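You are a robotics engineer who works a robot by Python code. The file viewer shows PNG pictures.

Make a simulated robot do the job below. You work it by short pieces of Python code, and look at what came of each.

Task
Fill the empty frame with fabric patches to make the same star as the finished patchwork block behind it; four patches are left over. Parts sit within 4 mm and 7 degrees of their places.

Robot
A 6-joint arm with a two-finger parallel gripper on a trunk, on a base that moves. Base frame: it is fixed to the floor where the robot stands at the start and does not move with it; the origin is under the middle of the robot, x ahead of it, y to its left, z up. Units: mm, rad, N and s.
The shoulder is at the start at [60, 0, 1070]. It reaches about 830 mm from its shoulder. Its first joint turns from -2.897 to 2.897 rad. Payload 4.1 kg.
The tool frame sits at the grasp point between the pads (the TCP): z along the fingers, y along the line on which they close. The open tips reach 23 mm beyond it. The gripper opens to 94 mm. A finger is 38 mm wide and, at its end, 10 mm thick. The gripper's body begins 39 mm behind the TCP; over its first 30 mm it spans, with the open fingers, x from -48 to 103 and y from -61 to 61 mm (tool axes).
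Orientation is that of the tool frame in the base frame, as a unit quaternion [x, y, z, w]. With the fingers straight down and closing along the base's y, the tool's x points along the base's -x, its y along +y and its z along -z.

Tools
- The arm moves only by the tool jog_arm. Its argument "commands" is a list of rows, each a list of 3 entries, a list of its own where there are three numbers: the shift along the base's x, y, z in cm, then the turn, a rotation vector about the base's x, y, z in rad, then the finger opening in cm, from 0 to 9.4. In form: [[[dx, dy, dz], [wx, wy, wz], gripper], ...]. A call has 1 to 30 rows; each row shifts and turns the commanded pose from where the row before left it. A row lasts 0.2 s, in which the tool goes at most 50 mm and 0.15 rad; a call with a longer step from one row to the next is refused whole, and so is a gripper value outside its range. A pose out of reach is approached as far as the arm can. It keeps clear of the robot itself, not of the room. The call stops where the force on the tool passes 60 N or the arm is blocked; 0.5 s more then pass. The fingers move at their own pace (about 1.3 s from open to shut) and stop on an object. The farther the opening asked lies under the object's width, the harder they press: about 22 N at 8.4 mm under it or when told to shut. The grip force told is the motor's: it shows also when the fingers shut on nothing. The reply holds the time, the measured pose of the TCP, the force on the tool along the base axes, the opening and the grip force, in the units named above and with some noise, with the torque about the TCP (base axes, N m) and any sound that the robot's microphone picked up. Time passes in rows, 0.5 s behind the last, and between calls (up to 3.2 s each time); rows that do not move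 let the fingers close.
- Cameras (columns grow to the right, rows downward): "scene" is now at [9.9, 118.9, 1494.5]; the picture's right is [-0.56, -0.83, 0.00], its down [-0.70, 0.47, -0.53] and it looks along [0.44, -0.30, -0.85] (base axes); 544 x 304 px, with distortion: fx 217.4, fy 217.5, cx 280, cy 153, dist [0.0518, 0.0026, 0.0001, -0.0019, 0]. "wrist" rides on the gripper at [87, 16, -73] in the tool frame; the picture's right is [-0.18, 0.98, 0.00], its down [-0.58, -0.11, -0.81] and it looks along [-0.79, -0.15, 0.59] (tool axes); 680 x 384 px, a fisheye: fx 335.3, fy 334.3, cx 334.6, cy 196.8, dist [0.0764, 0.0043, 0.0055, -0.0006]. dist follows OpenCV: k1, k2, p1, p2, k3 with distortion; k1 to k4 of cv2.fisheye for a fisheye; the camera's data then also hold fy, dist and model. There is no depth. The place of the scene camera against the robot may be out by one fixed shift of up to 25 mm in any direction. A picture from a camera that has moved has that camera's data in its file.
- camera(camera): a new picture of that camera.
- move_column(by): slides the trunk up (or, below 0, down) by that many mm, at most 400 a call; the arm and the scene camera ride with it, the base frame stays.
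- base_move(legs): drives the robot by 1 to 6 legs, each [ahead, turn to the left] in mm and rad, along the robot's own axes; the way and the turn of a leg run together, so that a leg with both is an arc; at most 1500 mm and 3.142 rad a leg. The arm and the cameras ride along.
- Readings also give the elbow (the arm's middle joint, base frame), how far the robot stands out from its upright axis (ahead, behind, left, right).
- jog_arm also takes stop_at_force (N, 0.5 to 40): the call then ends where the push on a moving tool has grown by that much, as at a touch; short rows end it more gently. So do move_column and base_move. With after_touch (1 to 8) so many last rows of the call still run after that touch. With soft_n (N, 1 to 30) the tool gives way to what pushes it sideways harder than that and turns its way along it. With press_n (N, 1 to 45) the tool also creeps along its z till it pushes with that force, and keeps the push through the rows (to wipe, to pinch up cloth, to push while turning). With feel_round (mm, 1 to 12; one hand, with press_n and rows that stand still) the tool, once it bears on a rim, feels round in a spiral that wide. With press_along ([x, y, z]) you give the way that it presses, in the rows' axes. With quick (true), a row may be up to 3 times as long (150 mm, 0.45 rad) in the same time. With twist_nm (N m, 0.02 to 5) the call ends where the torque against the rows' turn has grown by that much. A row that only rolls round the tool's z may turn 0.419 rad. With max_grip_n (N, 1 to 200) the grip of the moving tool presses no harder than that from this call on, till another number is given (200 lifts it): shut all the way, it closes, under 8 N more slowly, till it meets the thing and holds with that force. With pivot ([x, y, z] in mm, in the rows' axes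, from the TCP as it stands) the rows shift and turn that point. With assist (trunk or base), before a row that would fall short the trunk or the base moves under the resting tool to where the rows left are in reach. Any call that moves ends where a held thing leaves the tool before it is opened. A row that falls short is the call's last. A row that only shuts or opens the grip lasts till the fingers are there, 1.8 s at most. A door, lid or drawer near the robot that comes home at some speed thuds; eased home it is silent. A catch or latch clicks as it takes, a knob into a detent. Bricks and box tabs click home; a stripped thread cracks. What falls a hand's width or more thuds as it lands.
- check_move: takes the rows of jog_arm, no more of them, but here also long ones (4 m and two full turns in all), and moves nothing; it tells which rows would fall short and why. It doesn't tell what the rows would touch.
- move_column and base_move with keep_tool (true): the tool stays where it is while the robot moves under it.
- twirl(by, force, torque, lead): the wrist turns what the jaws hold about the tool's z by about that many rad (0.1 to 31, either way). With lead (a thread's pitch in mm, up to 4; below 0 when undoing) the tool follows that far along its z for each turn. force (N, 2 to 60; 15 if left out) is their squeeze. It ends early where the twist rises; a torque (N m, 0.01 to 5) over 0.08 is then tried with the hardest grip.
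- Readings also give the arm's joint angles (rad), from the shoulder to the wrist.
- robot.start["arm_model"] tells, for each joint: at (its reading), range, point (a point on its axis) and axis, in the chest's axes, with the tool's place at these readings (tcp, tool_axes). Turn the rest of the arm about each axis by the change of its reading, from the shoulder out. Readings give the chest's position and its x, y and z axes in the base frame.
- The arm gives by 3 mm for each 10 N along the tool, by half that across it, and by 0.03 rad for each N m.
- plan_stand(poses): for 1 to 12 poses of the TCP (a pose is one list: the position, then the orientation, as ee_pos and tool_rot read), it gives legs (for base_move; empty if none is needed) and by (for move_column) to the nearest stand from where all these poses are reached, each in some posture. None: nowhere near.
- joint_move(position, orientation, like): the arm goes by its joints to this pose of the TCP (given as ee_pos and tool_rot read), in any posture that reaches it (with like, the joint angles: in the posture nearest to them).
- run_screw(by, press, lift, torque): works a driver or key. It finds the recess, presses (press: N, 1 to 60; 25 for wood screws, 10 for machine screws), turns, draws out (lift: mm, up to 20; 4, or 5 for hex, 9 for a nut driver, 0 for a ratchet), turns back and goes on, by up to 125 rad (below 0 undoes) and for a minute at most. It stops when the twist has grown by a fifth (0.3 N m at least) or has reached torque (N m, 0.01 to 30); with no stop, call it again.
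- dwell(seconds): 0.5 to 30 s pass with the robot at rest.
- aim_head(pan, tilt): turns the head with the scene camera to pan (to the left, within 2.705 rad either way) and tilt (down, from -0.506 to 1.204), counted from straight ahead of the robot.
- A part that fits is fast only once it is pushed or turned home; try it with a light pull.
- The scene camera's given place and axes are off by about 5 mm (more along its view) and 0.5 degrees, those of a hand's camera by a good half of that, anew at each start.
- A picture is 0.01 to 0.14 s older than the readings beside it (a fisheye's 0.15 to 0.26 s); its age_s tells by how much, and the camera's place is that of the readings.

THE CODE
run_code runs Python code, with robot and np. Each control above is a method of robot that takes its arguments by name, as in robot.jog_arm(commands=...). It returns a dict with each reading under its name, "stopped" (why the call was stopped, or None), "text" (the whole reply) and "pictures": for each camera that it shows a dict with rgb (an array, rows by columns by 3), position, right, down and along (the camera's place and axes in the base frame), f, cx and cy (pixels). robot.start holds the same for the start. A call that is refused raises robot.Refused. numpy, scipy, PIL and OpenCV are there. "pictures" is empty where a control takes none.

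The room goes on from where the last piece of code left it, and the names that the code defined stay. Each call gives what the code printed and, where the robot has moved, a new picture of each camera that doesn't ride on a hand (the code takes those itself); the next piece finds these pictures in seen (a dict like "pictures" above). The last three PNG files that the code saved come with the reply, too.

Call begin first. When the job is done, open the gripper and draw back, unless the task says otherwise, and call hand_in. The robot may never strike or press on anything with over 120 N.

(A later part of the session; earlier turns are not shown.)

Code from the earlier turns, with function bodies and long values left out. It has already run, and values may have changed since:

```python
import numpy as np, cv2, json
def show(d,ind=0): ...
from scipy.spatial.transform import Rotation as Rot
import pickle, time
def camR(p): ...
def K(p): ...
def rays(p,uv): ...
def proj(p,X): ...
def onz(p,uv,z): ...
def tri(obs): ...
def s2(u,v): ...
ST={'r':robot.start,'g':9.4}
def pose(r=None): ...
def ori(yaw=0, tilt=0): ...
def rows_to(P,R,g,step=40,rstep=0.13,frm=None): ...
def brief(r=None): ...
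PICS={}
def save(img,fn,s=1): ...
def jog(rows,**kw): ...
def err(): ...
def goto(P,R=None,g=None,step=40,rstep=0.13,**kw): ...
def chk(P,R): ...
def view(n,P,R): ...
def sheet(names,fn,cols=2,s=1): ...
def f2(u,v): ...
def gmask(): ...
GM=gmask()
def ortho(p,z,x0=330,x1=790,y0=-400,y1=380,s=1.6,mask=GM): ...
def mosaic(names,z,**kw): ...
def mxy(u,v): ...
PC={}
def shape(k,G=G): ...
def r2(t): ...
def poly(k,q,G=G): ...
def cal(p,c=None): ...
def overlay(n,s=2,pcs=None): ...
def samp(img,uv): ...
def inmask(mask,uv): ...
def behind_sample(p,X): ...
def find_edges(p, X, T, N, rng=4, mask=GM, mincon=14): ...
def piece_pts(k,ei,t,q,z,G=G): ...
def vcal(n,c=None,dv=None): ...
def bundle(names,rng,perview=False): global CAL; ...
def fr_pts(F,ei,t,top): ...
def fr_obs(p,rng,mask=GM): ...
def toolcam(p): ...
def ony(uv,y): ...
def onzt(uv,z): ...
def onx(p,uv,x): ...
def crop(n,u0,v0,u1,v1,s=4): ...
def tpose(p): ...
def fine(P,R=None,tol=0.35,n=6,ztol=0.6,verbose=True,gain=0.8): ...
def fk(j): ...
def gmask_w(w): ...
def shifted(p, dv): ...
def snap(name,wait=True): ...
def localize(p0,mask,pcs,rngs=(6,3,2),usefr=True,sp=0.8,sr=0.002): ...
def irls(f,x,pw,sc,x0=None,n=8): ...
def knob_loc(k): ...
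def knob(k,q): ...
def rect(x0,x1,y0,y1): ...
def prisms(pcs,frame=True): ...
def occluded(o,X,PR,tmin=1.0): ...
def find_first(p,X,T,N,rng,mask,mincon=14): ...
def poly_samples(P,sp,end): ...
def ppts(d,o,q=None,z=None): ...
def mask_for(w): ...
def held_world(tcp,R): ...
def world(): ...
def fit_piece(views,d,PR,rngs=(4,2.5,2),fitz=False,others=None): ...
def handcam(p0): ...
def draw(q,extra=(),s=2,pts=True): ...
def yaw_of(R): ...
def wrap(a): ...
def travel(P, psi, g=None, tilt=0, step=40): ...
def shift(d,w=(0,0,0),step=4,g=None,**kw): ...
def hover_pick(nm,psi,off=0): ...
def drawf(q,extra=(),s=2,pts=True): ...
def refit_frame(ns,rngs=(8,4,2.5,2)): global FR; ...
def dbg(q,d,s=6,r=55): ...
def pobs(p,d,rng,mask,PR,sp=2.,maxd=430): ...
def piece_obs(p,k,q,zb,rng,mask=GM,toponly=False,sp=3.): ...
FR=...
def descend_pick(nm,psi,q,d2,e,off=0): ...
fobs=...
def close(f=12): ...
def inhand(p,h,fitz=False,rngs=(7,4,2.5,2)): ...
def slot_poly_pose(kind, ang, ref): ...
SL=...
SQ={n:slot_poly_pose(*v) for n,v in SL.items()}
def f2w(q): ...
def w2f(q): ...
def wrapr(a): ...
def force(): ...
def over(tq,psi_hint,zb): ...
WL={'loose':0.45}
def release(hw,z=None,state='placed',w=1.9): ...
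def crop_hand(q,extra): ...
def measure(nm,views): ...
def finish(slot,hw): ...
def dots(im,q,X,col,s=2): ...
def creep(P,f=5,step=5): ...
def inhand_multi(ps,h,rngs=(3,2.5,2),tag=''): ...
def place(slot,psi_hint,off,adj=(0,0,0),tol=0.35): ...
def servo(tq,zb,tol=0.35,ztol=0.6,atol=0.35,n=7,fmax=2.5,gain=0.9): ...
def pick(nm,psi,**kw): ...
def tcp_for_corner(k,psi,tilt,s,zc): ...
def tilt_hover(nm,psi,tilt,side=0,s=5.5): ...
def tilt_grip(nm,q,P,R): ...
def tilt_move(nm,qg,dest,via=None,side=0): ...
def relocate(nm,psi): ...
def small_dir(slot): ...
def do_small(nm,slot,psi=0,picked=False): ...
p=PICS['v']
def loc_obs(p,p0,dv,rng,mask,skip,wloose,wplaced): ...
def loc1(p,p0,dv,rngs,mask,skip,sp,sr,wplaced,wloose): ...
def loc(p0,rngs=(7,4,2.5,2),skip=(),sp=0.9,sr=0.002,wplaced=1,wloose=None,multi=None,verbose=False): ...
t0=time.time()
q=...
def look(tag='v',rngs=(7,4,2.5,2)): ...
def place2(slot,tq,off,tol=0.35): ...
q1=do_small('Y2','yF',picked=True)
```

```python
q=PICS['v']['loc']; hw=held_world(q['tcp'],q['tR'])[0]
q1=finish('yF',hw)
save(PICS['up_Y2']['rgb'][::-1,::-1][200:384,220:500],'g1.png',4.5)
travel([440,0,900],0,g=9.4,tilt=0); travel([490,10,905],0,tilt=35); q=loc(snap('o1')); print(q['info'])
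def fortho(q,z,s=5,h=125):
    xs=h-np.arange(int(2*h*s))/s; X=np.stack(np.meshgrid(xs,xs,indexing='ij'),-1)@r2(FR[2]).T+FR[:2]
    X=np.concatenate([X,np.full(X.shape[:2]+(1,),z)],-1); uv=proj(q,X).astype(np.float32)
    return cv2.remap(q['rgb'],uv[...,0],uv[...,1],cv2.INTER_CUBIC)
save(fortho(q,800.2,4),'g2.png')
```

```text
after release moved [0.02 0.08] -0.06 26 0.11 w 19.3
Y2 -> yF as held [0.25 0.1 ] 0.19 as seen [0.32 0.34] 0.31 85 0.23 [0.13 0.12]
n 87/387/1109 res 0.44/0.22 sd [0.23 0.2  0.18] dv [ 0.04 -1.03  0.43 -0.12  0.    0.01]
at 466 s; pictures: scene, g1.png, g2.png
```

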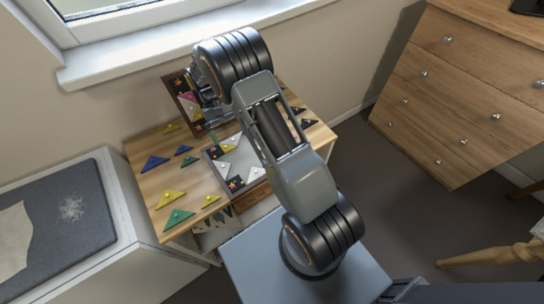

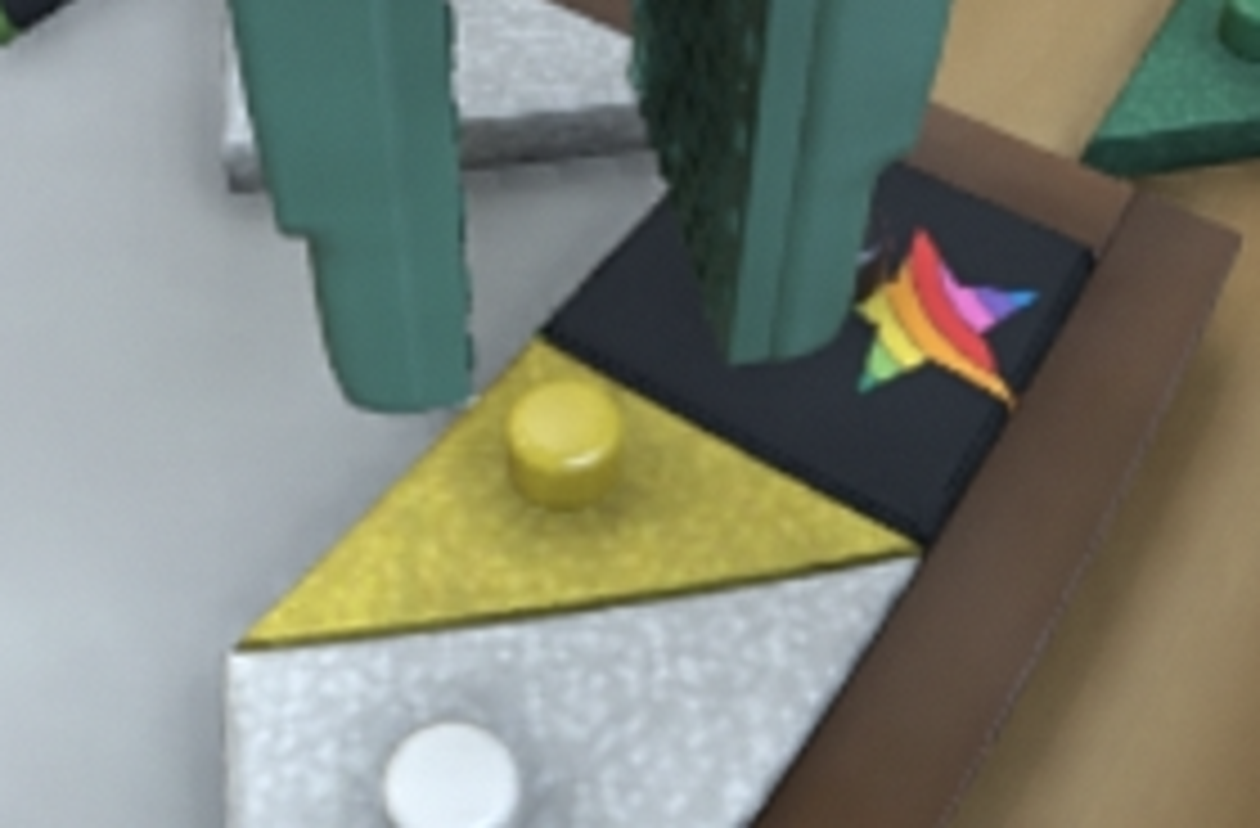

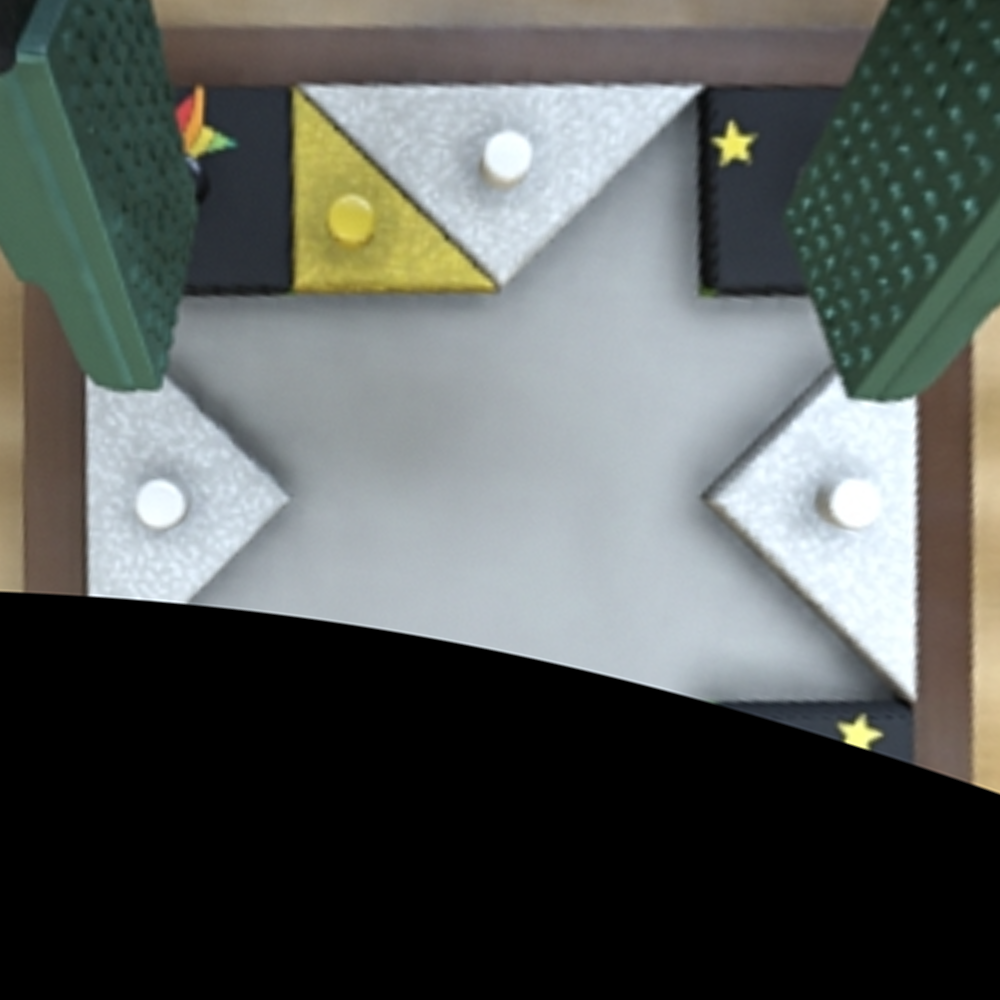

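```python
def survey_fit(ns,rngs=(4,3,2,2),verbose=True):
    P0=[cal(PICS[n]) for n in ns]; pl=[n for n,d in PC.items() if d['state']=='placed']; nv=len(ns)
    for p in P0: p['fl']=p['rgb'].astype(np.float32)
    dvs=np.array([loc(PICS[n])['dv'] for n in ns]); F0=FR[:3].copy(); Q0={n:w2f(PC[n]['q']) for n in pl}
    for rng in rngs:
        OB=[]
        for j,p in enumerate(P0):
            q=shifted(p,dvs[j]); mask=mask_for(p['width']); PR=prisms(world()+held_world(p['tcp']+dvs[j][:3],p['tR']))
            L=[(l,-1,1.2) for l in fobs(q,rng,mask,PR)]
            for nm,d in PC.items():
                if d['state']=='held': continue
                o=pobs(q,d,rng,mask,PR)
                if o: L.append(((ppts(d,o),o['m'],o['n']),pl.index(nm) if nm in pl else -2,1.0 if nm in pl else 0.4))
            X,M,N=[np.vstack([l[0][i] for l in L]) for i in range(3)]
            OB.append((X,M,N,np.concatenate([np.full(len(l[0][0]),l[1]) for l in L]),np.concatenate([np.full(len(l[0][0]),l[2]) for l in L])))
        C=np.array([PC[n]['q'][:2] for n in pl]+[[0,0],FR[:2]])
        def f(v):
            D=np.vstack([v[3+6*nv:].reshape(-1,3),[0,0,0],v[:3]]); out=[]
            for j,(p,(X,M,N,ix,W)) in enumerate(zip(P0,OB)):
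                rel=X[:,:2]-C[ix]; Y=X.copy(); Y[:,:2]+=D[ix,:2]+D[ix,2:3]*np.c_[-rel[:,1],rel[:,0]]
                out.append(((proj(shifted(p,v[3+6*j:9+6*j]),Y)-M)*N).sum(1)*W)
            return np.concatenate(out)
        x=np.r_[0,0,0,dvs.ravel(),np.zeros(3*len(pl))]
        x=irls(f,x,np.r_[0.1,0.1,10,np.tile([1/0.8]*3+[1/0.002]*3,nv),np.tile([1/0.3,1/0.3,1/0.01],len(pl))],rng/5)
        FR[:3]+=x[:3]; dvs=x[3:3+6*nv].reshape(-1,6)
        for n,dq in zip(pl,x[3+6*nv:].reshape(-1,3)): PC[n]['q']=PC[n]['q']+dq
    for n,p,dv in zip(ns,P0,dvs):
        q=shifted(p,dv); q['mask']=mask_for(p['width']); PICS[n]['sv']=q
    print('frame',FR[:2],np.degrees(FR[2]).round(2),'moved',FR[:2]-F0[:2],np.degrees(FR[2]-F0[2]).round(2),'res',np.median(np.abs(ST['res'])).round(2))
    if verbose:
        for n in pl:
            e=w2f(PC[n]['q'])-SQ[PC[n]['slot']]; c=w2f(PC[n]['q'])-Q0[n]; print('  ',n,PC[n]['slot'],e[:2],np.degrees(wrapr(e[2])).round(2),'changed',c[:2])
PC['K4']['slot']='sqNR'
def survey(tag):
    ns=[]
    for i,(dx,dy,psi) in enumerate([(-20,0,0),(0,-25,90),(0,25,-90)]):
        travel([FR[0]+dx,FR[1]+dy,955],psi,g=9.4,tilt=33); snap(tag+str(i)); ns.append(tag+str(i))
    travel([FR[0],FR[1],900],-30,g=2.6); return ns
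ns=survey('A'); survey_fit(ns+['o1','up_Y2']); sheet(ns,'sh.png')
```

```text
frame [437.6   -3.66] 0.82 moved [-0.43  0.22] -0.02 res 0.1
   W1 wF [ 0.87 -0.79] 0.11 changed [ 0.76 -0.9 ]
   W2 wL [ 0.51 -0.26] 0.38 changed [ 0.21 -0.26]
   K1 sqFL [ 0.31 -1.04] 0.55 changed [ 0.29 -1.  ]
   Y2 yF [ 0.9  -0.08] 0.3 changed [ 0.62 -0.3 ]
   K2 sqNL [ 0.12 -0.66] 0.4 changed [-0.13 -0.72]
   K3 sqFR [ 0.35 -0.6 ] 0.38 changed [ 0.27 -0.39]
   K4 sqNR [-0.41 -0.3 ] 0.23 changed [-0.36 -0.16]
   W3 wR [ 0.52 -0.86] -0.05 changed [ 0.21 -0.42]
   W4 wN [-0.57 -0.37] 0.04 changed [-0.35 -0.3 ]
at 478 s; pictures: scene, sh.png
```

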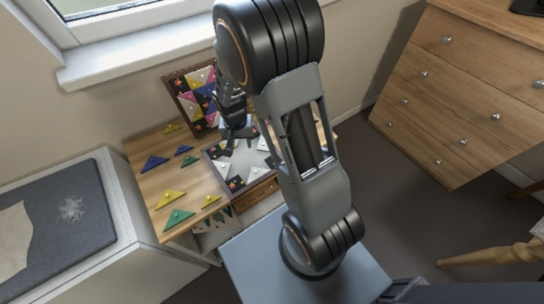

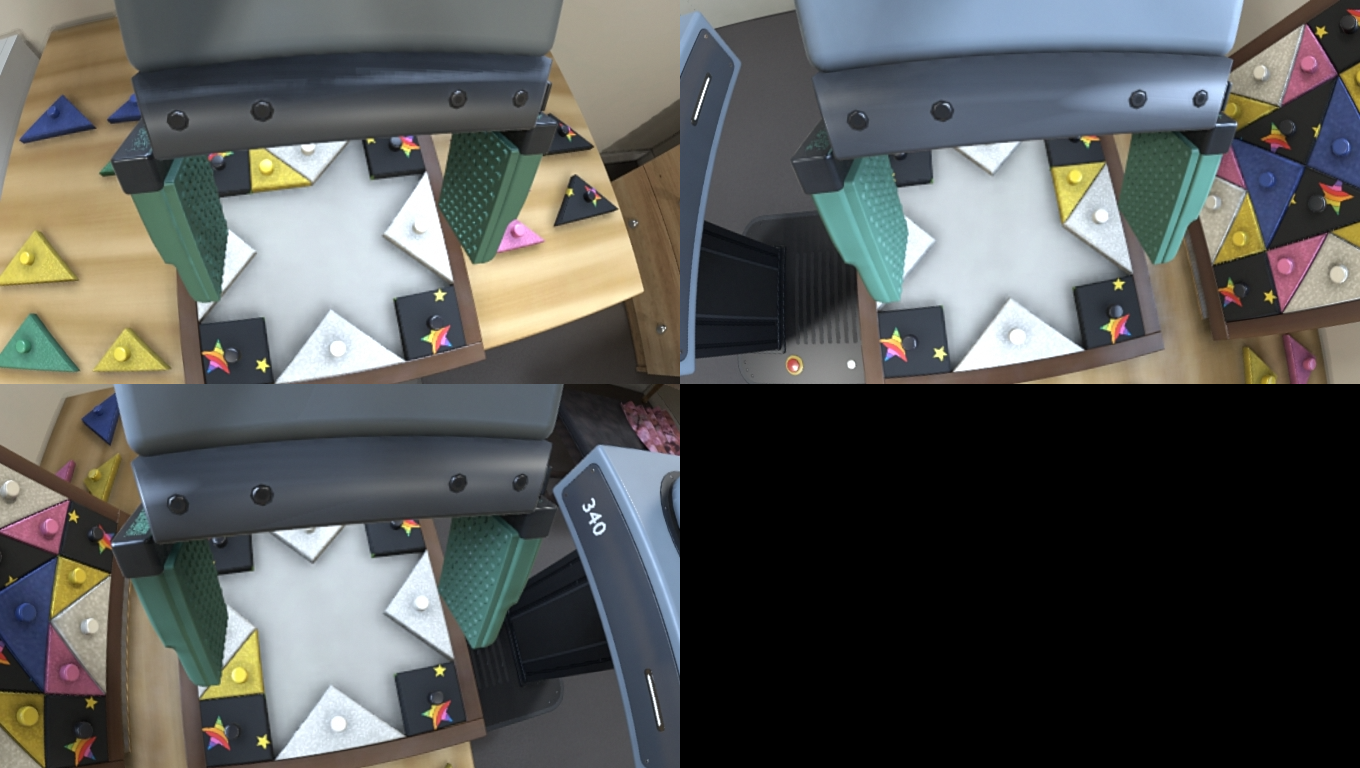

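```python
def restore():
    FR[:3]=[438.02,-3.88,np.radians(0.84)]
    for n,e in dict(K4=(-.05,-.14,.1),K2=(.25,.06,-.07),K3=(.08,-.21,.3),K1=(.02,-.04,.2),W2=(.3,0,.25),W3=(.31,-.44,0),W4=(-.22,-.07,.05),W1=(.11,.11,0),Y2=(.28,.22,.25)).items():
        PC[n]['q']=f2w(SQ[PC[n]['slot']]+[e[0],e[1],np.radians(e[2])])
restore()
def inside(P,X):
    T=np.roll(P,-1,0)-P; N=np.c_[T[:,1],-T[:,0]]; return ((X[:,:2]@N.T-(N*P).sum(1))<0).all(1)
_pobs=pobs
def pobs(p,d,rng,mask,PR,sp=2.,maxd=430):
    o=_pobs(p,d,rng,mask,PR,sp,maxd)
    if o is None or d.get('state')!='placed': return o
    P=poly(d['k'],d['q']); T=P[(o['ei']+1)%len(P)]-P[o['ei']]; N=np.c_[T[:,1],-T[:,0]]/np.linalg.norm(T,axis=1)[:,None]
    X=ppts(d,o)[:,:2]+N*3; keep=np.ones(len(X),bool)
    for e in PC.values():
        if e['state']=='placed' and e.get('slot')!=d.get('slot'): keep&=~inside(poly(e['k'],e['q']),X)
    if d['black']: keep&=inside(rect(-FR[3],FR[3],-FR[4],FR[4]),X)
    if keep.sum()<4: return None
    return {k:v[keep] for k,v in o.items()}
survey_fit(ns+['o1','up_Y2'])
q=PICS['A0']['sv']; X,M,N,W,nf,npl=loc_obs(q,q,np.zeros(6),2,GM,(),0.45,1); q['M']=M
save(drawf(q,[],3)[300:1152,450:1600],'g.png')
```

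```text
frame [437.61  -3.77] 0.79 moved [-0.41  0.11] -0.05 res 0.09
   W1 wF [ 0.78 -0.51] 0.04 changed [ 0.67 -0.62]
   W2 wL [ 0.5  -0.26] 0.38 changed [ 0.2  -0.26]
   K1 sqFL [ 0.22 -0.09] 0.34 changed [ 0.2  -0.05]
   Y2 yF [0.85 0.16] 0.35 changed [ 0.57 -0.06]
   K2 sqNL [ 0.19 -0.65] 0.44 changed [-0.06 -0.71]
   K3 sqFR [ 0.26 -0.52] 0.41 changed [ 0.18 -0.31]
   K4 sqNR [-0.4  -0.26] 0.22 changed [-0.35 -0.12]
   W3 wR [ 0.52 -0.86] -0.03 changed [ 0.21 -0.42]
   W4 wN [-0.59 -0.38] 0.05 changed [-0.37 -0.31]
at 478 s; pictures: g.png
```

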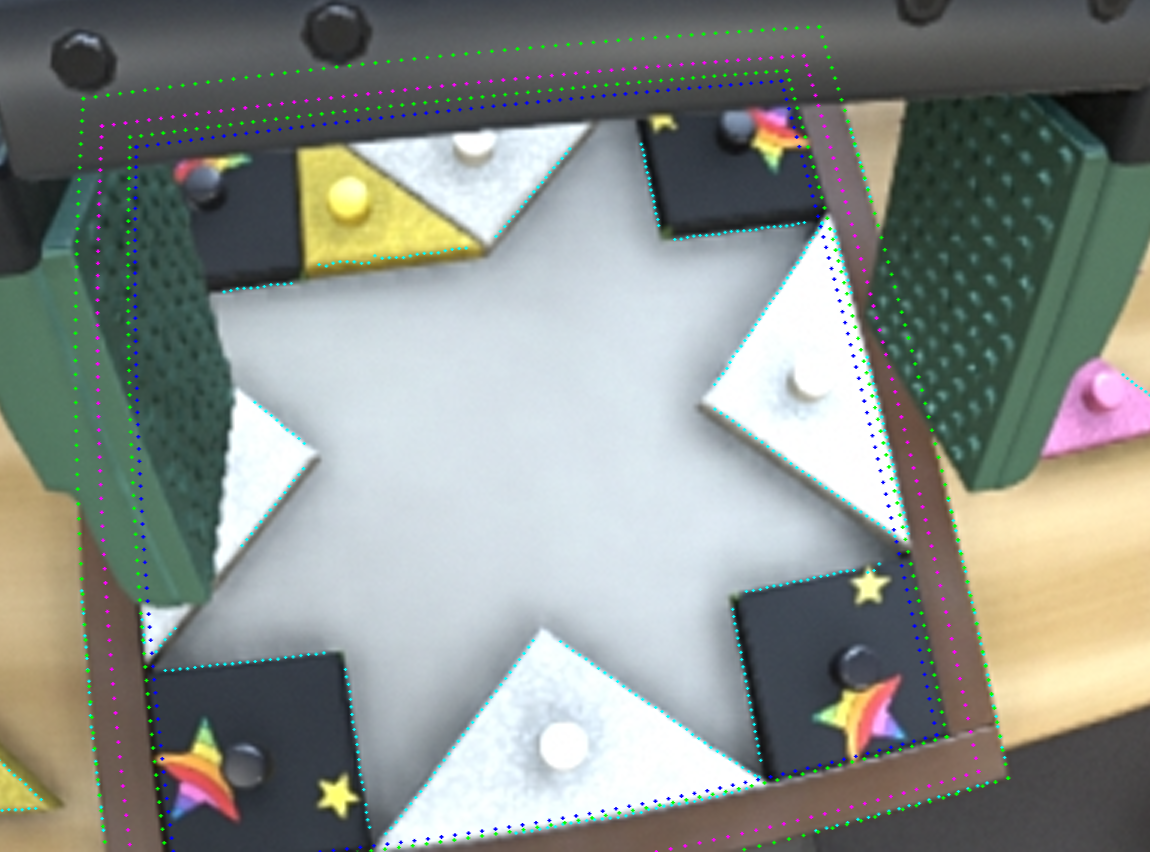

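```python
Qs={n:d['q'].copy() for n,d in PC.items()}; Fs=FR.copy(); restore()
for n,d in PC.items(): d['q']=(d['q']+Qs[n])/2
FR=(FR+Fs)/2
def place2(slot,tq,off,tol=0.35):
    q,hw,ok=servo(tq+off,805,tol=min(0.7,max(0.4,np.linalg.norm(off)*0.35)),ztol=1.5,atol=0.4,n=9)
    if not ok: save(drawf(q,world()+[hw]),'g.png'); raise RuntimeError('hover check')
    shift([0,0,793.5-hw['z']],step=2)
    q,hw,ok=servo(tq+off*0.55,FR[5]+1.4,tol=1.0,ztol=1.2)
    if not ok: save(drawf(q,world()+[hw]),'g.png'); raise RuntimeError('low check')
    q,hw,ok=servo(tq,FR[5]+0.7,n=10,tol=tol,ztol=0.7,fmax=1.7)
    if not ok:
        e=tq[:2]-w2f(hw['q'])[:2]
        if np.abs(e).max()<0.9 and hw['z']<FR[5]+1.8: print('  accepted on touch')
        else: save(drawf(q,world()+[hw]),'g.png'); raise RuntimeError('final check')
    return finish(slot,hw)
def zoom(nm): return cv2.resize(PICS['up_'+nm]['rgb'][::-1,::-1][200:384,200:500],None,fx=2.2,fy=2.2,interpolation=cv2.INTER_CUBIC)
travel([420,120,865],0,g=2.6)
do_small('Y3','yL')
travel([420,-100,865],-30,g=2.6)
do_small('P4','pN')
save(np.hstack([zoom('Y3'),zoom('P4')]),'g1.png')
```

```text
Y3 seen off by [-0.05  0.17] 0.3 91 0.21 n 41/341/784 res 1.60/0.25 sd [0.07 0.11 0.1 ] dv [ 0.24  0.35 -0.69  0.   -0.11 -0.02]
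  pick err [0.2  0.04] -0.33 F [ 0.14 -0.34 -0.16] 1
  in hand [-2.    0.21] 1.15 z -36.65 knob [0.86 0.27] 57 0.14 [0.08 0.22] 0.24 0.0
  in hand [-1.91  0.09] 1.1 z -36.65 knob [0.96 0.14] 73 0.13 [0.07 0.22] 0.22 0.0
  hand knob [0.91 0.48] ang 1.32 z -36.65 126 0.25
  hand hover knob [0.93 0.47] ang 1.22 z -36.65 74 0.21
  hand all knob [0.92 0.48] ang 1.28 z -36.65 200 0.23
  1 e [-0.42 -0.19 -0.16] a -0.09 tilt [-0.32  0.  ] F [0.16 0.07 0.07] n 73/336/627 res 0.07/0.31 sd [0.14 0.07 0.13]
  1 e [ 0.19 -0.55 -0.64] a -0.09 tilt [-0.32  0.01] F [-0.13  0.13 -0.19] n 71/278/558 res 0.09/0.36 sd [0.12 0.06 0.12]
  1 e [-0.46  0.24  0.3 ] a -0.11 tilt [ 0.1  -0.15] F [0.57 0.08 1.16] n 72/278/556 res 0.10/0.36 sd [0.12 0.06 0.12]
  2 e [-0.41  0.2   0.29] a -0.11 tilt [ 0.09 -0.16] F [ 0.71 -0.25  1.42] n 69/278/552 res 0.10/0.36 sd [0.12 0.06 0.13]
  9 e [ 0.48 -0.66 -0.49] a -0.08 tilt [ 0.1  -0.28] F [ 0.38 -0.18  0.3 ] n 73/280/559 res 0.10/0.36 sd [0.12 0.06 0.12]
  accepted on touch
  after release moved [ 0.   -0.21] -0.34 8 0.1 w 19.3
Y3 -> yL as held [-0.63  1.03] 0.08 as seen [-0.63  0.97] -0.57 19 0.03 [3.   0.23]
P4 seen off by [-0.19 -0.24] -0.1 103 0.26 n 40/283/608 res 0.17/0.33 sd [0.08 0.13 0.13] dv [-0.87 -1.5   0.32 -0.03 -0.01 -0.02]
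  pick err [ 0.16 -0.35] -0.4 F [-0.04 -0.08 -0.03] 1
  in hand [-2.57  0.03] 0.87 z -36.75 knob [0.29 0.07] 81 0.32 [0.07 0.22] 0.23 0.0
  in hand [-2.78  0.24] 1.1 z -36.75 knob [0.08 0.29] 80 0.16 [0.07 0.21] 0.2 0.0
  hand knob [0.09 0.5 ] ang 1.29 z -36.75 159 0.23
  hand hover knob [0.05 0.48] ang 1.16 z -36.75 80 0.26
  hand all knob [0.07 0.49] ang 1.23 z -36.75 238 0.23
  1 e [0.3  0.11 0.14] a 0.02 tilt [-0.02 -0.1 ] F [-0.28 -0.25  0.21] n 92/378/604 res 0.11/0.18 sd [0.1  0.12 0.09]
  1 e [-0.3   0.05 -0.11] a -0.00 tilt [-0.06 -0.1 ] F [-0.18 -0.27  0.12] n 72/345/551 res 0.18/0.23 sd [0.1  0.11 0.09]
  9 e [-0.47  0.31  0.23] a -0.01 tilt [-0.07 -0.11] F [-0.21 -0.16  0.11] n 69/348/551 res 0.18/0.23 sd [0.1  0.11 0.09]
  accepted on touch
  after release moved [0. 0.] 0.0 0 9 w 19.2
P4 -> pN as held [ 0.1  -0.15] 0.01 as seen [ 0.57 -0.16] -0.16 26 0.03 [0.16 3.  ]
at 547 s; pictures: scene, g1.png
```

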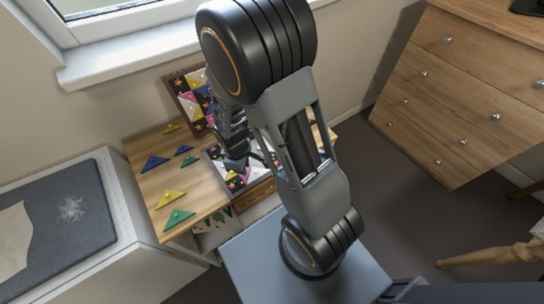

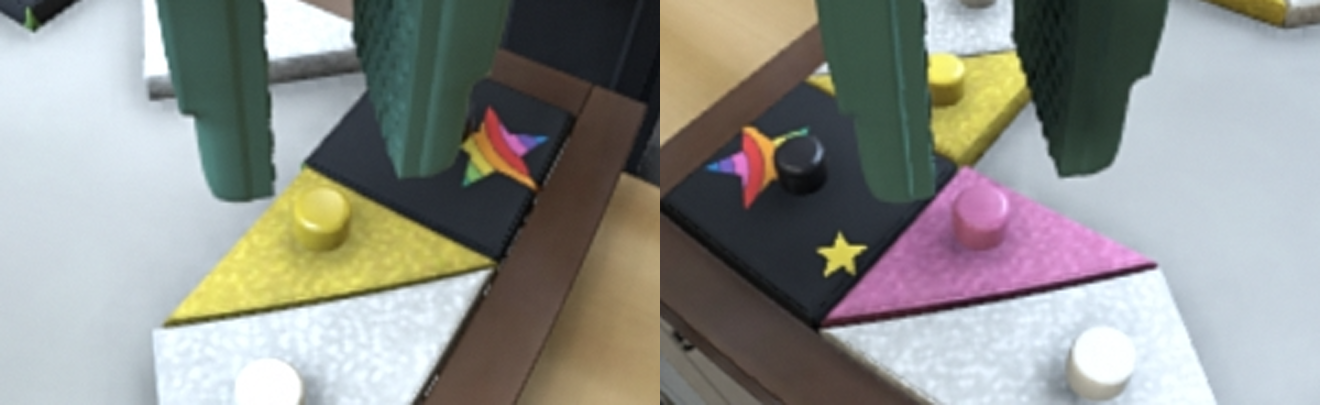

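```python
servo.__defaults__=(0.35,0.6,0.35,7,2.5,0.75)
def do_small(nm,slot,psi=0,picked=False):
    if not picked: pick(nm,psi)
    d=small_dir(slot); q1=place(slot,SL[slot][1]+psi,d*4,np.r_[-0.7*d,0],tol=0.45); return q1
travel([440,-120,865],0,g=2.6)
do_small('P3','pR')
travel([480,-120,865],30,g=2.6)
do_small('P2','pL')
save(np.hstack([zoom('P3'),zoom('P2')]),'g1.png')
```

```text
P3 seen off by [-0.35 -0.42] -0.2 94 0.3 n 50/179/514 res 0.14/0.27 sd [0.09 0.11 0.08] dv [ 0.87 -1.37 -0.64  0.02 -0.05 -0.  ]
  pick err [ 0.53 -0.23] -0.3 F [0.15 0.15 0.02] 0
  in hand [-2.13 -0.12] 0.6 z -36.73 knob [ 0.73 -0.09] 81 0.25 [0.07 0.21] 0.21 0.0
  in hand [-2.36  0.28] 1.1 z -36.73 knob [0.5  0.34] 81 0.18 [0.07 0.21] 0.2 0.0
  hand knob [0.53 0.48] ang 1.16 z -36.73 157 0.3
  hand hover knob [0.7  0.47] ang 1.06 z -36.73 71 0.39
  hand all knob [0.57 0.48] ang 1.15 z -36.73 229 0.38
  1 e [-0.64  0.55 -0.62] a 0.00 tilt [0.05 0.17] F [ 0.07 -0.22 -0.66] n 85/353/600 res 0.26/0.21 sd [0.15 0.12 0.11]
  1 e [-0.81  0.26 -0.81] a -0.08 tilt [0.02 0.1 ] F [-0.16 -0.27 -0.37] n 59/353/552 res 0.27/0.29 sd [0.14 0.11 0.1 ]
  1 e [ 0.16 -0.4   0.56] a -0.09 tilt [-0.01  0.14] F [0.57 1.03 2.19] n 55/339/524 res 0.20/0.28 sd [0.13 0.11 0.1 ]
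  FORCE
  accepted on touch
  after release moved [0. 0.] 0.0 0 9 w 19.0
P3 -> pR as held [-0.42 -0.24] 0.09 as seen [-0.43 -0.05] 0.37 26 0.05 [3.   0.17]
P2 seen off by [ 0.16 -0.39] -0.7 90 0.4 n 34/49/280 res 0.06/0.21 sd [0.13 0.16 0.12] dv [-0.24 -0.48 -1.45  0.01 -0.06 -0.  ]
  pick err [ 0.9  -0.35] 0.14 F [ 0.34 -0.09 -0.01] 1
  in hand [-2.19  0.16] -2.84 z -36.09 knob [0.67 0.02] 76 0.24 [0.07 0.22] 0.23 0.0
  in hand [-2.49  0.56] -2.49 z -36.09 knob [0.37 0.44] 81 0.32 [0.07 0.23] 0.22 0.0
  hand knob [0.49 0.49] ang -2.42 z -36.09 159 0.43
  hand hover knob [0.52 0.5 ] ang -2.52 z -36.09 73 0.34
  hand all knob [0.49 0.49] ang -2.46 z -36.09 233 0.38
  1 e [ 0.12  0.11 -0.47] a 0.11 tilt [-0.2  -0.06] F [ 0.    0.36 -0.15] n 74/321/633 res 0.06/0.24 sd [0.13 0.1  0.1 ]
  1 e [ 0.21  0.29 -0.05] a 0.12 tilt [-0.16  0.03] F [ 0.16  0.11 -0.36] n 56/256/546 res 0.09/0.40 sd [0.14 0.11 0.11]
  4 e [ 0.97 -0.21  0.45] a 0.10 tilt [-0.12  0.06] F [ 0.19 -2.16  0.32] n 55/237/534 res 0.08/0.41 sd [0.15 0.11 0.11]
  FORCE
Traceback (most recent call last):
  File "code55", line 9, in <module>
    do_small('P2','pL')
    ~~~~~~~~^^^^^^^^^^^
  File "code55", line 5, in do_small
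    d=small_dir(slot); q1=place(slot,SL[slot][1]+psi,d*4,np.r_[-0.7*d,0],tol=0.45); return q1
                          ~~~~~^^^^^^^^^^^^^^^^^^^^^^^^^^^^^^^^^^^^^^^^^^^^^^^^^^^
  File "code42", line 18, in place
    return place2(slot,tq,off,tol)
  File "code54", line 15, in place2
    else: save(drawf(q,world()+[hw]),'g.png'); raise RuntimeError('final check')
                                               ^^^^^^^^^^^^^^^^^^^^^^^^^^^^^^^^^
RuntimeError: final check
at 601 s; pictures: scene, g.png
```

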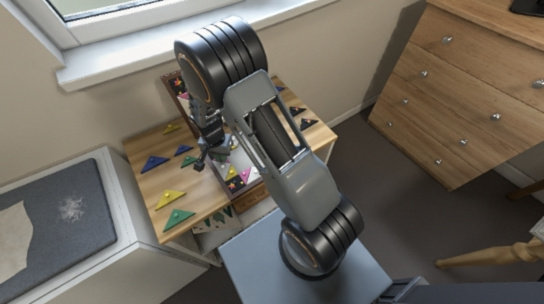

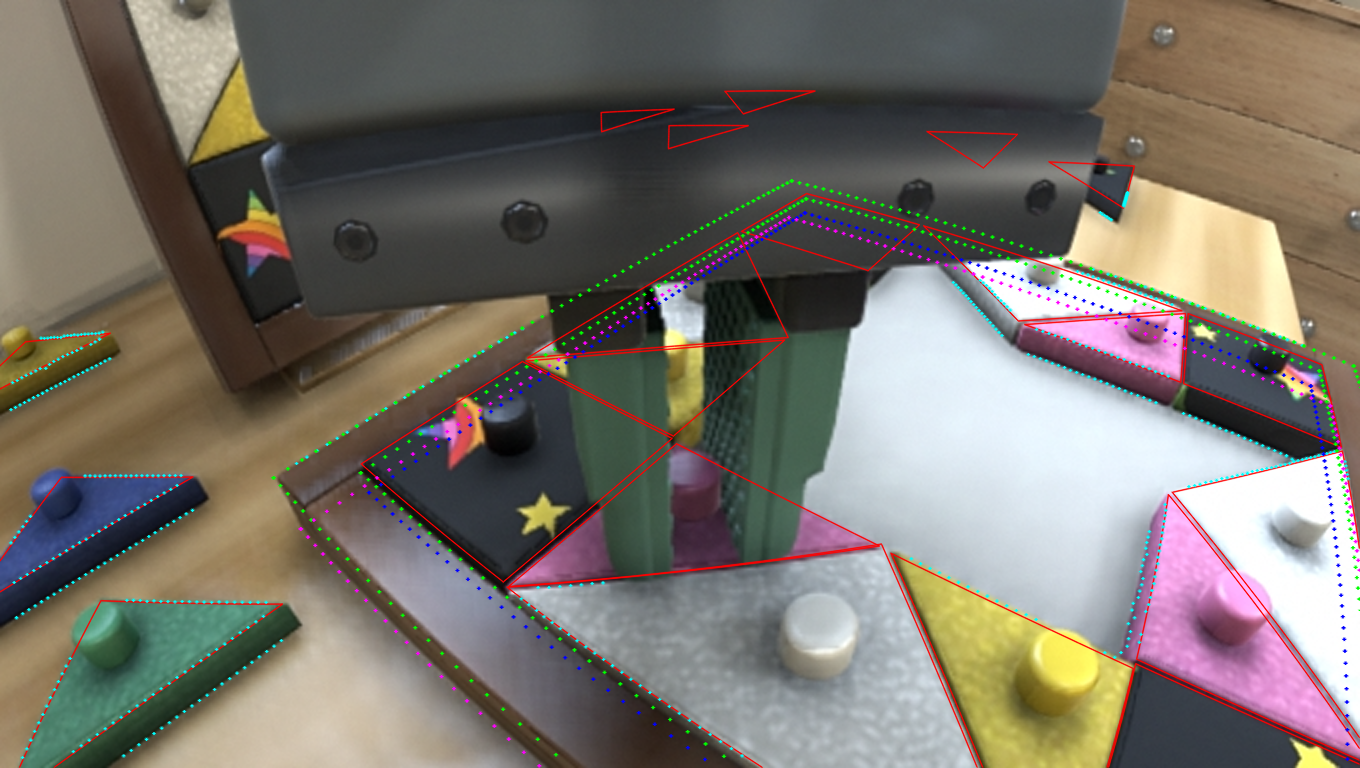

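```python
q=PICS['v']['loc']; hw=held_world(q['tcp'],q['tR'])[0]; q1=finish('pL',hw)
def place2(slot,tq,off,tol=0.35):
    q,hw,ok=servo(tq+off,805,tol=min(0.7,max(0.4,np.linalg.norm(off)*0.35)),ztol=1.5,atol=0.4,n=9)
    if not ok: save(drawf(q,world()+[hw]),'g.png'); raise RuntimeError('hover check')
    shift([0,0,793.5-hw['z']],step=2)
    q,hw,ok=servo(tq+off*0.55,FR[5]+1.4,tol=1.0,ztol=1.2)
    if not ok: save(drawf(q,world()+[hw]),'g.png'); raise RuntimeError('low check')
    q,hw,ok=servo(tq,FR[5]+0.7,n=10,tol=tol,ztol=0.7,fmax=1.7)
    if not ok:
        e=tq[:2]-w2f(hw['q'])[:2]
        if np.abs(e).max()<1.2 and hw['z']<FR[5]+1.8: print('  accepted')
        else: save(drawf(q,world()+[hw]),'g.png'); raise RuntimeError('final check')
    return finish(slot,hw)
travel([520,-190,865],0,g=2.6); travel([590,-200,848],0); creep([665,-200,845])
pick('Y4',0,side=-4.5,zt=848,approach=False); travel([560,-200,850],0,step=20); travel([520,-150,865],20)
do_small('Y4','yR',picked=True)
save(np.hstack([zoom('P3'),zoom('P2')]),'g1.png'); save(PICS['up_Y4']['rgb'][::-1,::-1],'g2.png',2)
```

```text
after release moved [0. 0.] 0.0 0 9 w 19.1
P2 -> pL as held [-0.7   0.85] -0.1 as seen [-0.69  1.26] -0.45 28 0.05 [3.   0.14]
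Y4 seen off by [ 0.14 -0.07] -0.4 100 0.35 n 0/0/203 res 9.00/0.27 sd [0.22 0.18 0.31] dv [-1.5  -0.53 -0.89 -0.02  0.01  0.08]
  pick err [-0.36  1.01] 0.11 F [-0.22  0.23 -0.34] 1
  in hand [-2.87  0.65] -7.05 z -36.44 knob [-0.03  0.3 ] 78 0.24 [0.07 0.22] 0.22 0.0
  in hand [-3.    0.74] -7.05 z -36.44 knob [-0.16  0.39] 80 0.14 [0.07 0.21] 0.21 0.0
  hand knob [-0.09  0.5 ] ang -6.96 z -36.44 161 0.23
  hand hover knob [-0.35  0.49] ang -6.99 z -36.44 80 0.15
  hand all knob [-0.18  0.5 ] ang -6.94 z -36.44 241 0.24
  3 e [ 0.17  0.03 -0.74] a -0.05 tilt [-0.11 -0.04] F [-0.14  0.09 -0.49] n 57/261/556 res 0.03/0.30 sd [0.16 0.11 0.13]
  1 e [-0.23 -0.59 -0.9 ] a -0.05 tilt [-0.08 -0.1 ] F [ 0.21 -0.39  0.05] n 51/258/558 res 0.06/0.42 sd [0.15 0.1  0.11]
  2 e [-0.28  0.13  0.26] a -0.08 tilt [-0.11 -0.07] F [-0.07 -0.29  0.19] n 48/246/544 res 0.05/0.38 sd [0.16 0.1  0.11]
  after release moved [ 0.   -0.21] -0.06 7 0.03 w 19.5
Y4 -> yR as held [ 0.55 -0.78] 0.08 as seen [ 0.55 -1.06] -0.11 19 0.04 [3.   0.19]
at 639 s; pictures: scene, g1.png, g2.png
```

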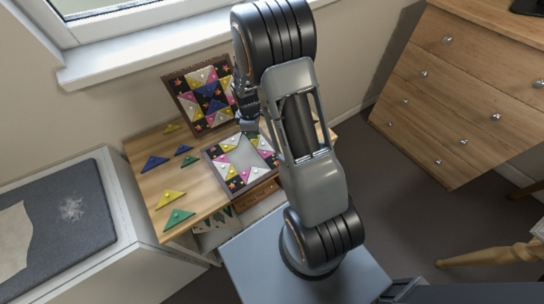

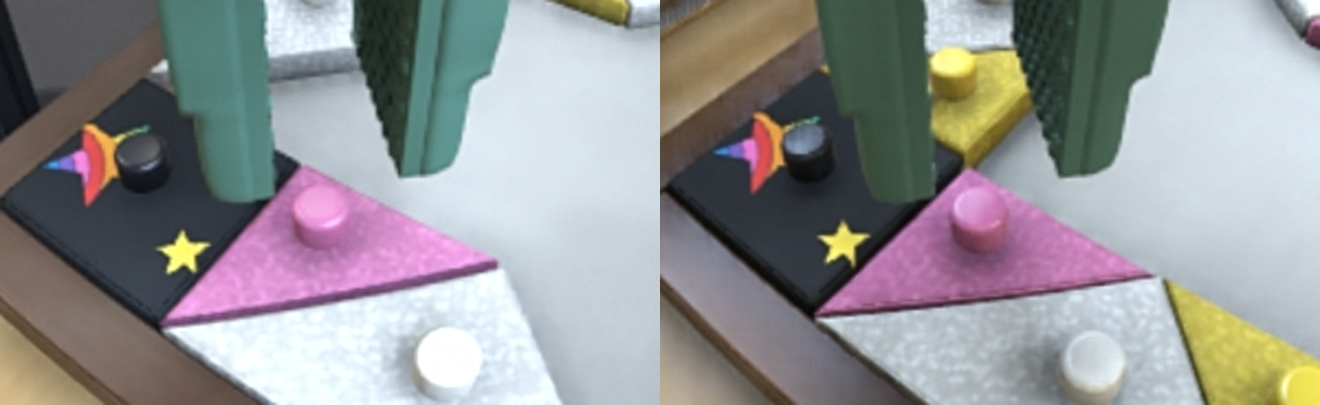

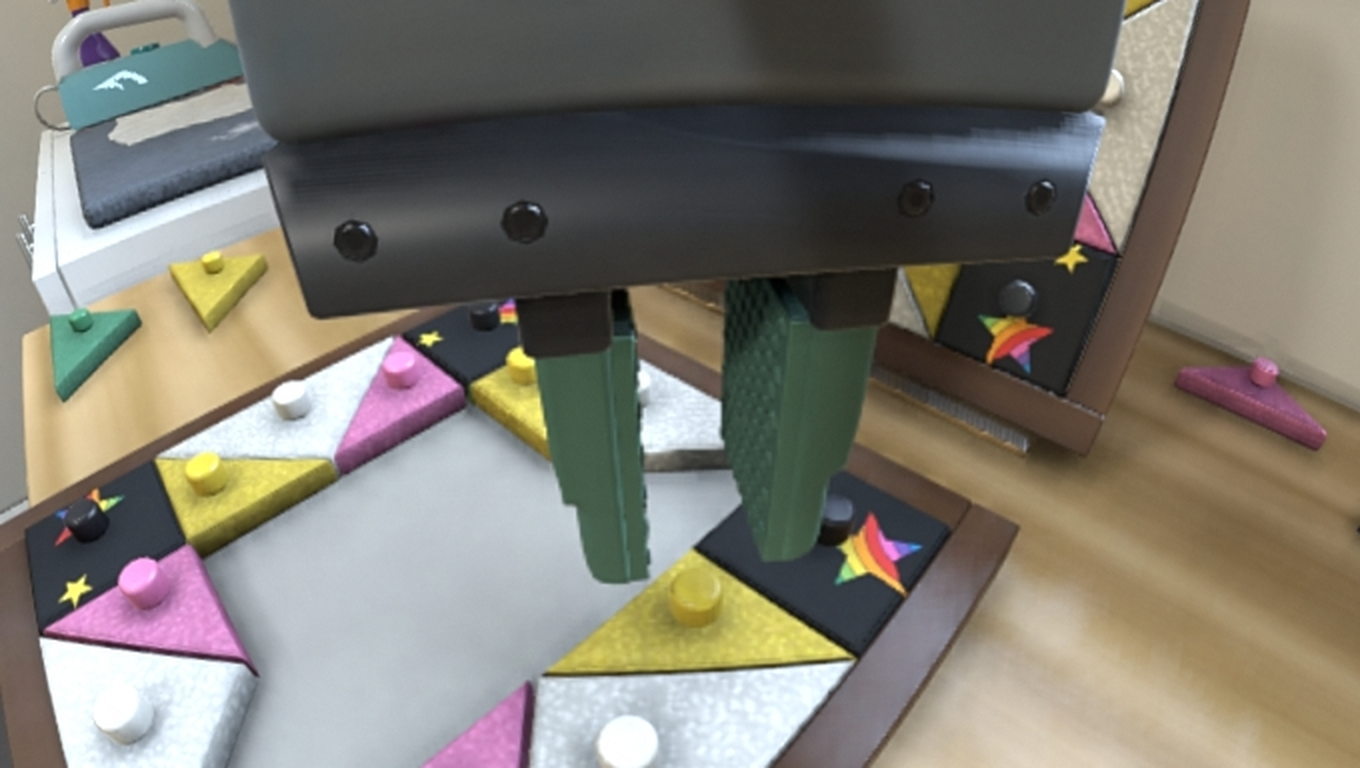

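```python
travel([520,-190,880],0,g=2.6)
q,P,R=tilt_hover('P1',0,-25,side=-3.5)
save(draw(q,[PC['P1']],2,False),'g.png'); brief()
```

```text
P1 [ 0.19 -0.24 -0.  ] 107 0.22539836107261893 n 0/0/160 res 9.00/0.30 sd [0.21 0.22 0.14] dv [-0.71 -0.19 -1.53 -0.08  0.09  0.11]
err [  3.06  -1.63 -11.4 ] [ 0.12  0.02 -0.13]
t 647.9 pos [724.5, -188.9, 834.1] q [0.0, 0.976, -0.001, 0.217] F [-0.1, -0.7, -0.6] w 26.2 gf 0.1 j [0.311, 1.267, 0.0, 0.817, 0.213, 0.649, -0.452]
at 648 s; pictures: scene, g.png
```

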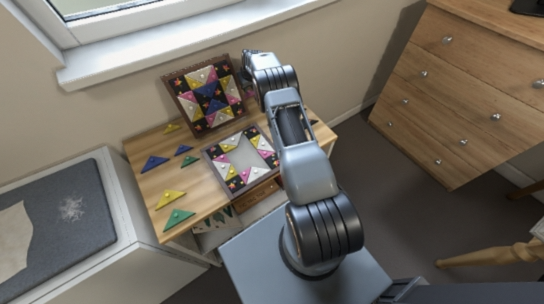

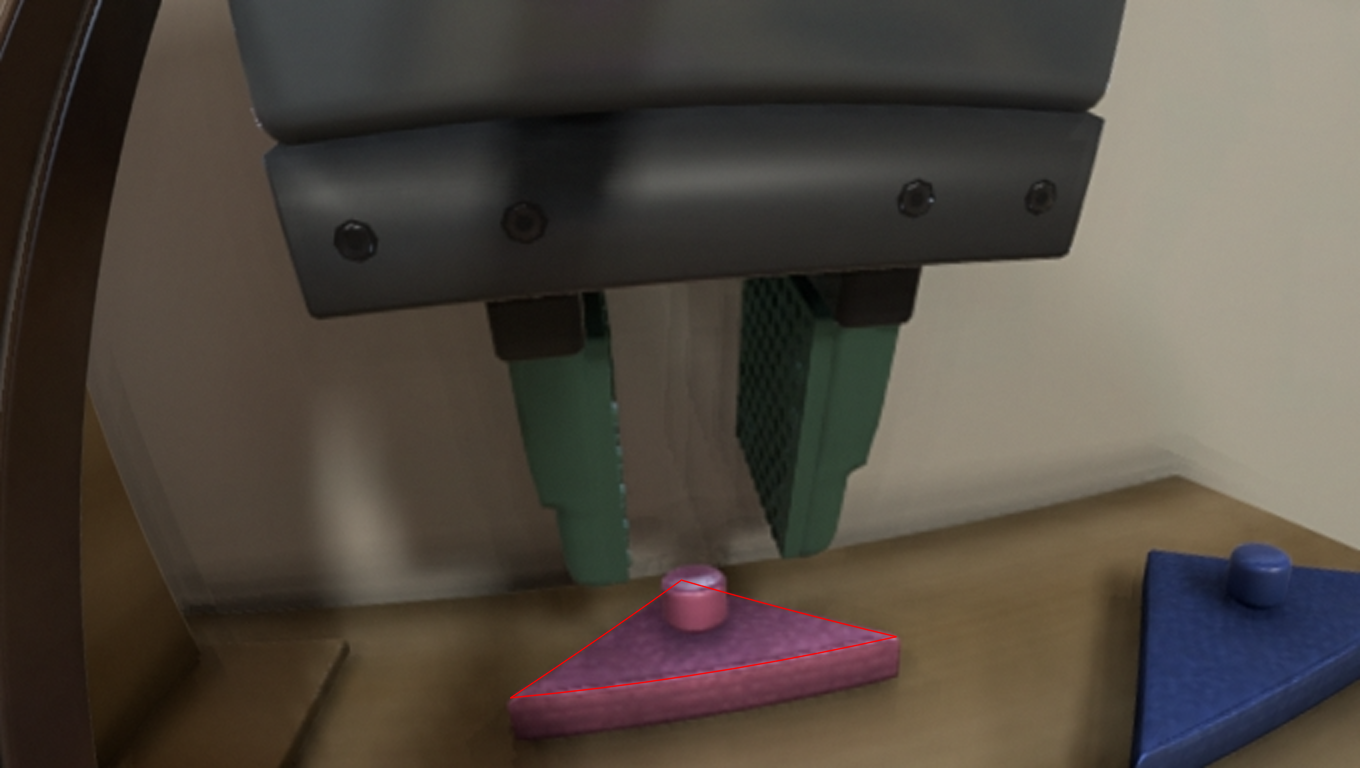

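```python
qg=tilt_grip('P1',q,P,R); tilt_move('P1',qg,(545,-191),side=-3.5)
q=relocate('P1',0); a=crop_hand(q,[PC['P1']])
travel([540,-250,880],0,g=2.6)
q,P,R=tilt_hover('B2',-20,-22); qg=tilt_grip('B2',q,P,R); tilt_move('B2',qg,(603,-292))
d=PC['B2']; k=knob(d['k'],d['q']); q=relocate('B2',0); save(np.hstack([a,crop_hand(q,[PC['B2']])]),'g.png',0.7)
```

```text
e [-0.56  2.29 -1.87] [ 0.11 -0.02  0.16] n 0/0/155 res 9.00/0.26 sd [0.25 0.3  0.2 ] dv [ 0.32 -0.96 -1.97 -0.09  0.11  0.12]
  e [-0.75 -0.68 -0.16] [-0.15 -0.31 -0.29] n 0/0/156 res 9.00/0.28 sd [0.25 0.33 0.2 ] dv [-0.59 -1.09 -1.3  -0.05  0.09  0.02]
t 652.7 pos [729.0, -190.4, 823.6] q [0.0, 0.976, -0.001, 0.217] F [0.3, 0.1, -0.1] w 10.8 gf 11.1 j [0.309, 1.309, 0.0, 0.768, 0.211, 0.656, -0.449]
  set down dz 1.17 [-0.02  0.78  2.1 ] n 24/0/171 res 0.15/0.20 sd [0.31 0.36 0.23] dv [-0.43  0.02 -1.1  -0.04 -0.03  0.03]
P1 restaged [ 0.92 -0.  ] -0.2 140 0.14 n 39/67/232 res 0.08/0.12 sd [0.19 0.26 0.17] dv [-0.12 -0.14 -0.07  0.07 -0.01 -0.03]
B2 [-0.01  0.02  0.  ] 133 0.0777496755704773 n 0/0/101 res 9.00/0.08 sd [0.23 0.2  0.22] dv [ 0.27 -0.82 -0.39 -0.    0.    0.  ]
err [  1.36  -1.68 -13.2 ] [0.02 0.01 0.09]
  e [ 0.59  0.51 -1.23] [-0.01 -0.54  0.1 ] n 0/0/96 res 9.00/0.10 sd [0.29 0.18 0.27] dv [ 0.84 -0.32 -1.71  0.01 -0.01  0.01]
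  e [-0.24 -0.27  0.18] [ 0.25 -0.14 -0.01] n 0/0/101 res 9.00/0.07 sd [0.25 0.17 0.23] dv [-0.27 -0.71 -1.57  0.    0.    0.01]
t 681.2 pos [690.9, -293.7, 823.4] q [0.17, 0.967, -0.033, 0.188] F [0.4, -0.6, 0.6] w 11.0 gf 11.0 j [0.445, 1.344, 0.0, 0.689, 0.054, 0.726, -0.127]
  set down dz 0.29 [ 0.24 -0.11  0.81] n 0/0/34 res 9.00/0.06 sd [0.2  0.77 0.51] dv [-0.92  0.74 -1.16  0.03 -0.03 -0.04]
B2 restaged [1.49 0.28] 0.3 201 0.08 n 0/0/0 res 9.00/nan sd [0.9 0.9 0.9] dv [0. 0. 0. 0. 0. 0.]
at 696 s; pictures: scene, g.png
```

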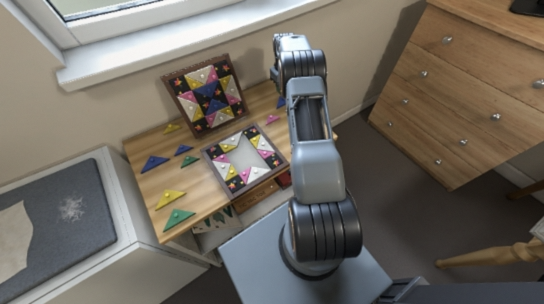

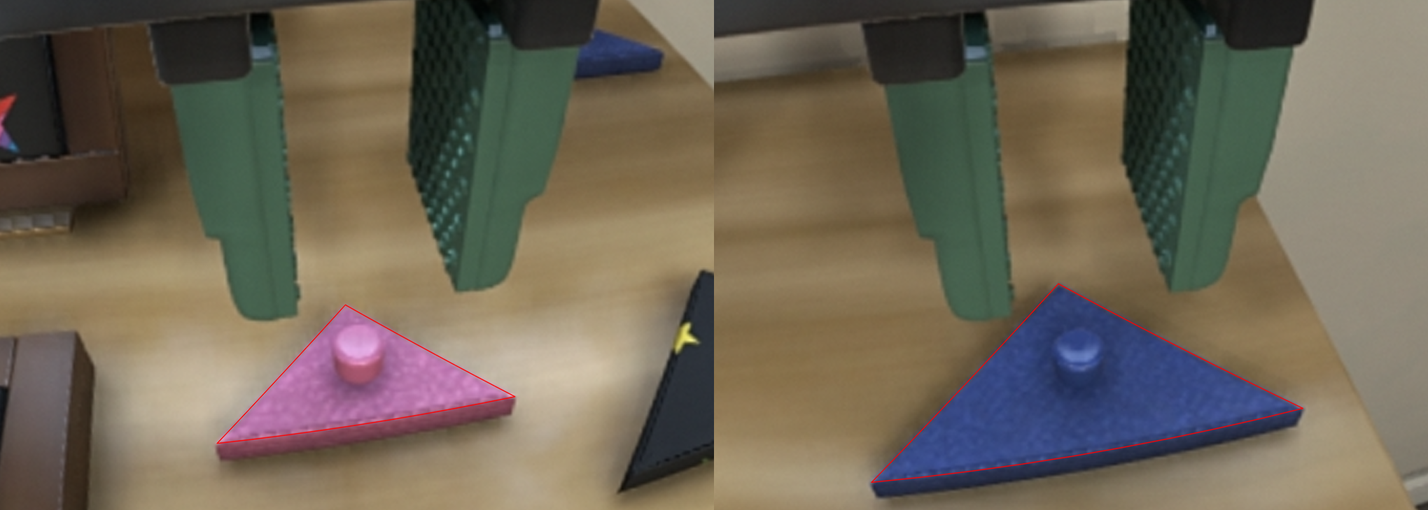

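```python
do_small('P1','pF')
travel([500,120,880],0,g=2.6)
q,P,R=tilt_hover('Y1',0,-25,side=3.5); qg=tilt_grip('Y1',q,P,R); tilt_move('Y1',qg,(478,173),side=3.5)
q=relocate('Y1',0); save(crop_hand(q,[PC['Y1']]),'g.png',0.7); save(PICS['up_P1']['rgb'][::-1,::-1],'g2.png',2)
```

```text
P1 seen off by [ 0.28 -0.26] -0.5 97 0.44 n 35/46/366 res 0.08/0.26 sd [0.12 0.15 0.11] dv [-0.15 -0.88 -0.62  0.03 -0.07 -0.01]
  pick err [0.12 0.18] 0.65 F [-0.06  0.32 -0.31] 1
  in hand [-2.66 -0.25] -0.16 z -36.46 knob [ 0.2  -0.26] 77 0.31 [0.07 0.22] 0.23 0.0
  in hand [-3.11  0.47] 0.35 z -36.46 knob [-0.25  0.49] 81 0.24 [0.07 0.24] 0.22 0.0
  hand knob [-0.1   0.49] ang 0.39 z -36.46 157 0.52
  hand hover knob [-0.2   0.53] ang 0.39 z -36.46 74 0.24
  hand all knob [-0.18  0.51] ang 0.38 z -36.46 231 0.31
  2 e [0.37 0.2  0.27] a 0.04 tilt [-0.11  0.02] F [-0.09 -0.04  0.31] n 65/287/555 res 0.18/0.44 sd [0.13 0.14 0.12]
  0 e [ 0.85 -0.19 -0.42] a 0.01 tilt [-0.12  0.05] F [ 0.38 -0.16 -0.23] n 49/262/505 res 0.16/0.39 sd [0.11 0.13 0.11]
  3 e [0.02 0.28 0.21] a -0.00 tilt [-0.21  0.08] F [ 0.29 -0.28 -0.32] n 54/248/497 res 0.19/0.45 sd [0.11 0.13 0.11]
  after release moved [0. 0.] 0.0 0 9 w 19.2
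P1 -> pF as held [ 0.63 -0.55] 0.0 as seen [ 0.45 -0.55] -0.04 27 0.12 [0.16 3.  ]
Y1 [-0.27  0.3   0.02] 109 0.4690861322278936 n 0/0/80 res 9.00/0.23 sd [0.44 0.25 0.31] dv [-0.54  0.41 -1.07 -0.01  0.01  0.02]
err [  4.63  -0.57 -13.3 ] [ 0.18 -0.1   0.07]
  e [-2.36 -1.15 -1.24] [-0.09 -0.15 -0.15] n 0/0/61 res 9.00/0.31 sd [0.59 0.51 0.43] dv [-0.    0.46 -1.24 -0.03 -0.01  0.03]
  e [-0.27  0.56 -0.48] [0.25 0.05 0.14] n 0/0/58 res 9.00/0.29 sd [0.59 0.51 0.42] dv [-0.45  0.51 -2.11 -0.01 -0.    0.01]
t 740.7 pos [728.2, 172.0, 825.1] q [0.0, 0.977, 0.0, 0.215] F [0.0, -0.9, 0.8] w 10.9 gf 10.7 j [-0.283, 1.278, 0.0, 0.829, -0.204, 0.628, 0.424]
  set down dz 1.56 [-0.7   0.28  3.16] n 43/112/355 res 0.62/0.56 sd [0.19 0.17 0.08] dv [-1.99 -2.54  0.21 -0.09  0.08  0.04]
Y1 restaged [3.49 2.06] -2.2 134 0.14 n 81/236/591 res 0.21/0.26 sd [0.18 0.15 0.15] dv [ 0.09 -0.51  0.25  0.07 -0.05  0.07]
at 756 s; pictures: scene, g.png, g2.png
```

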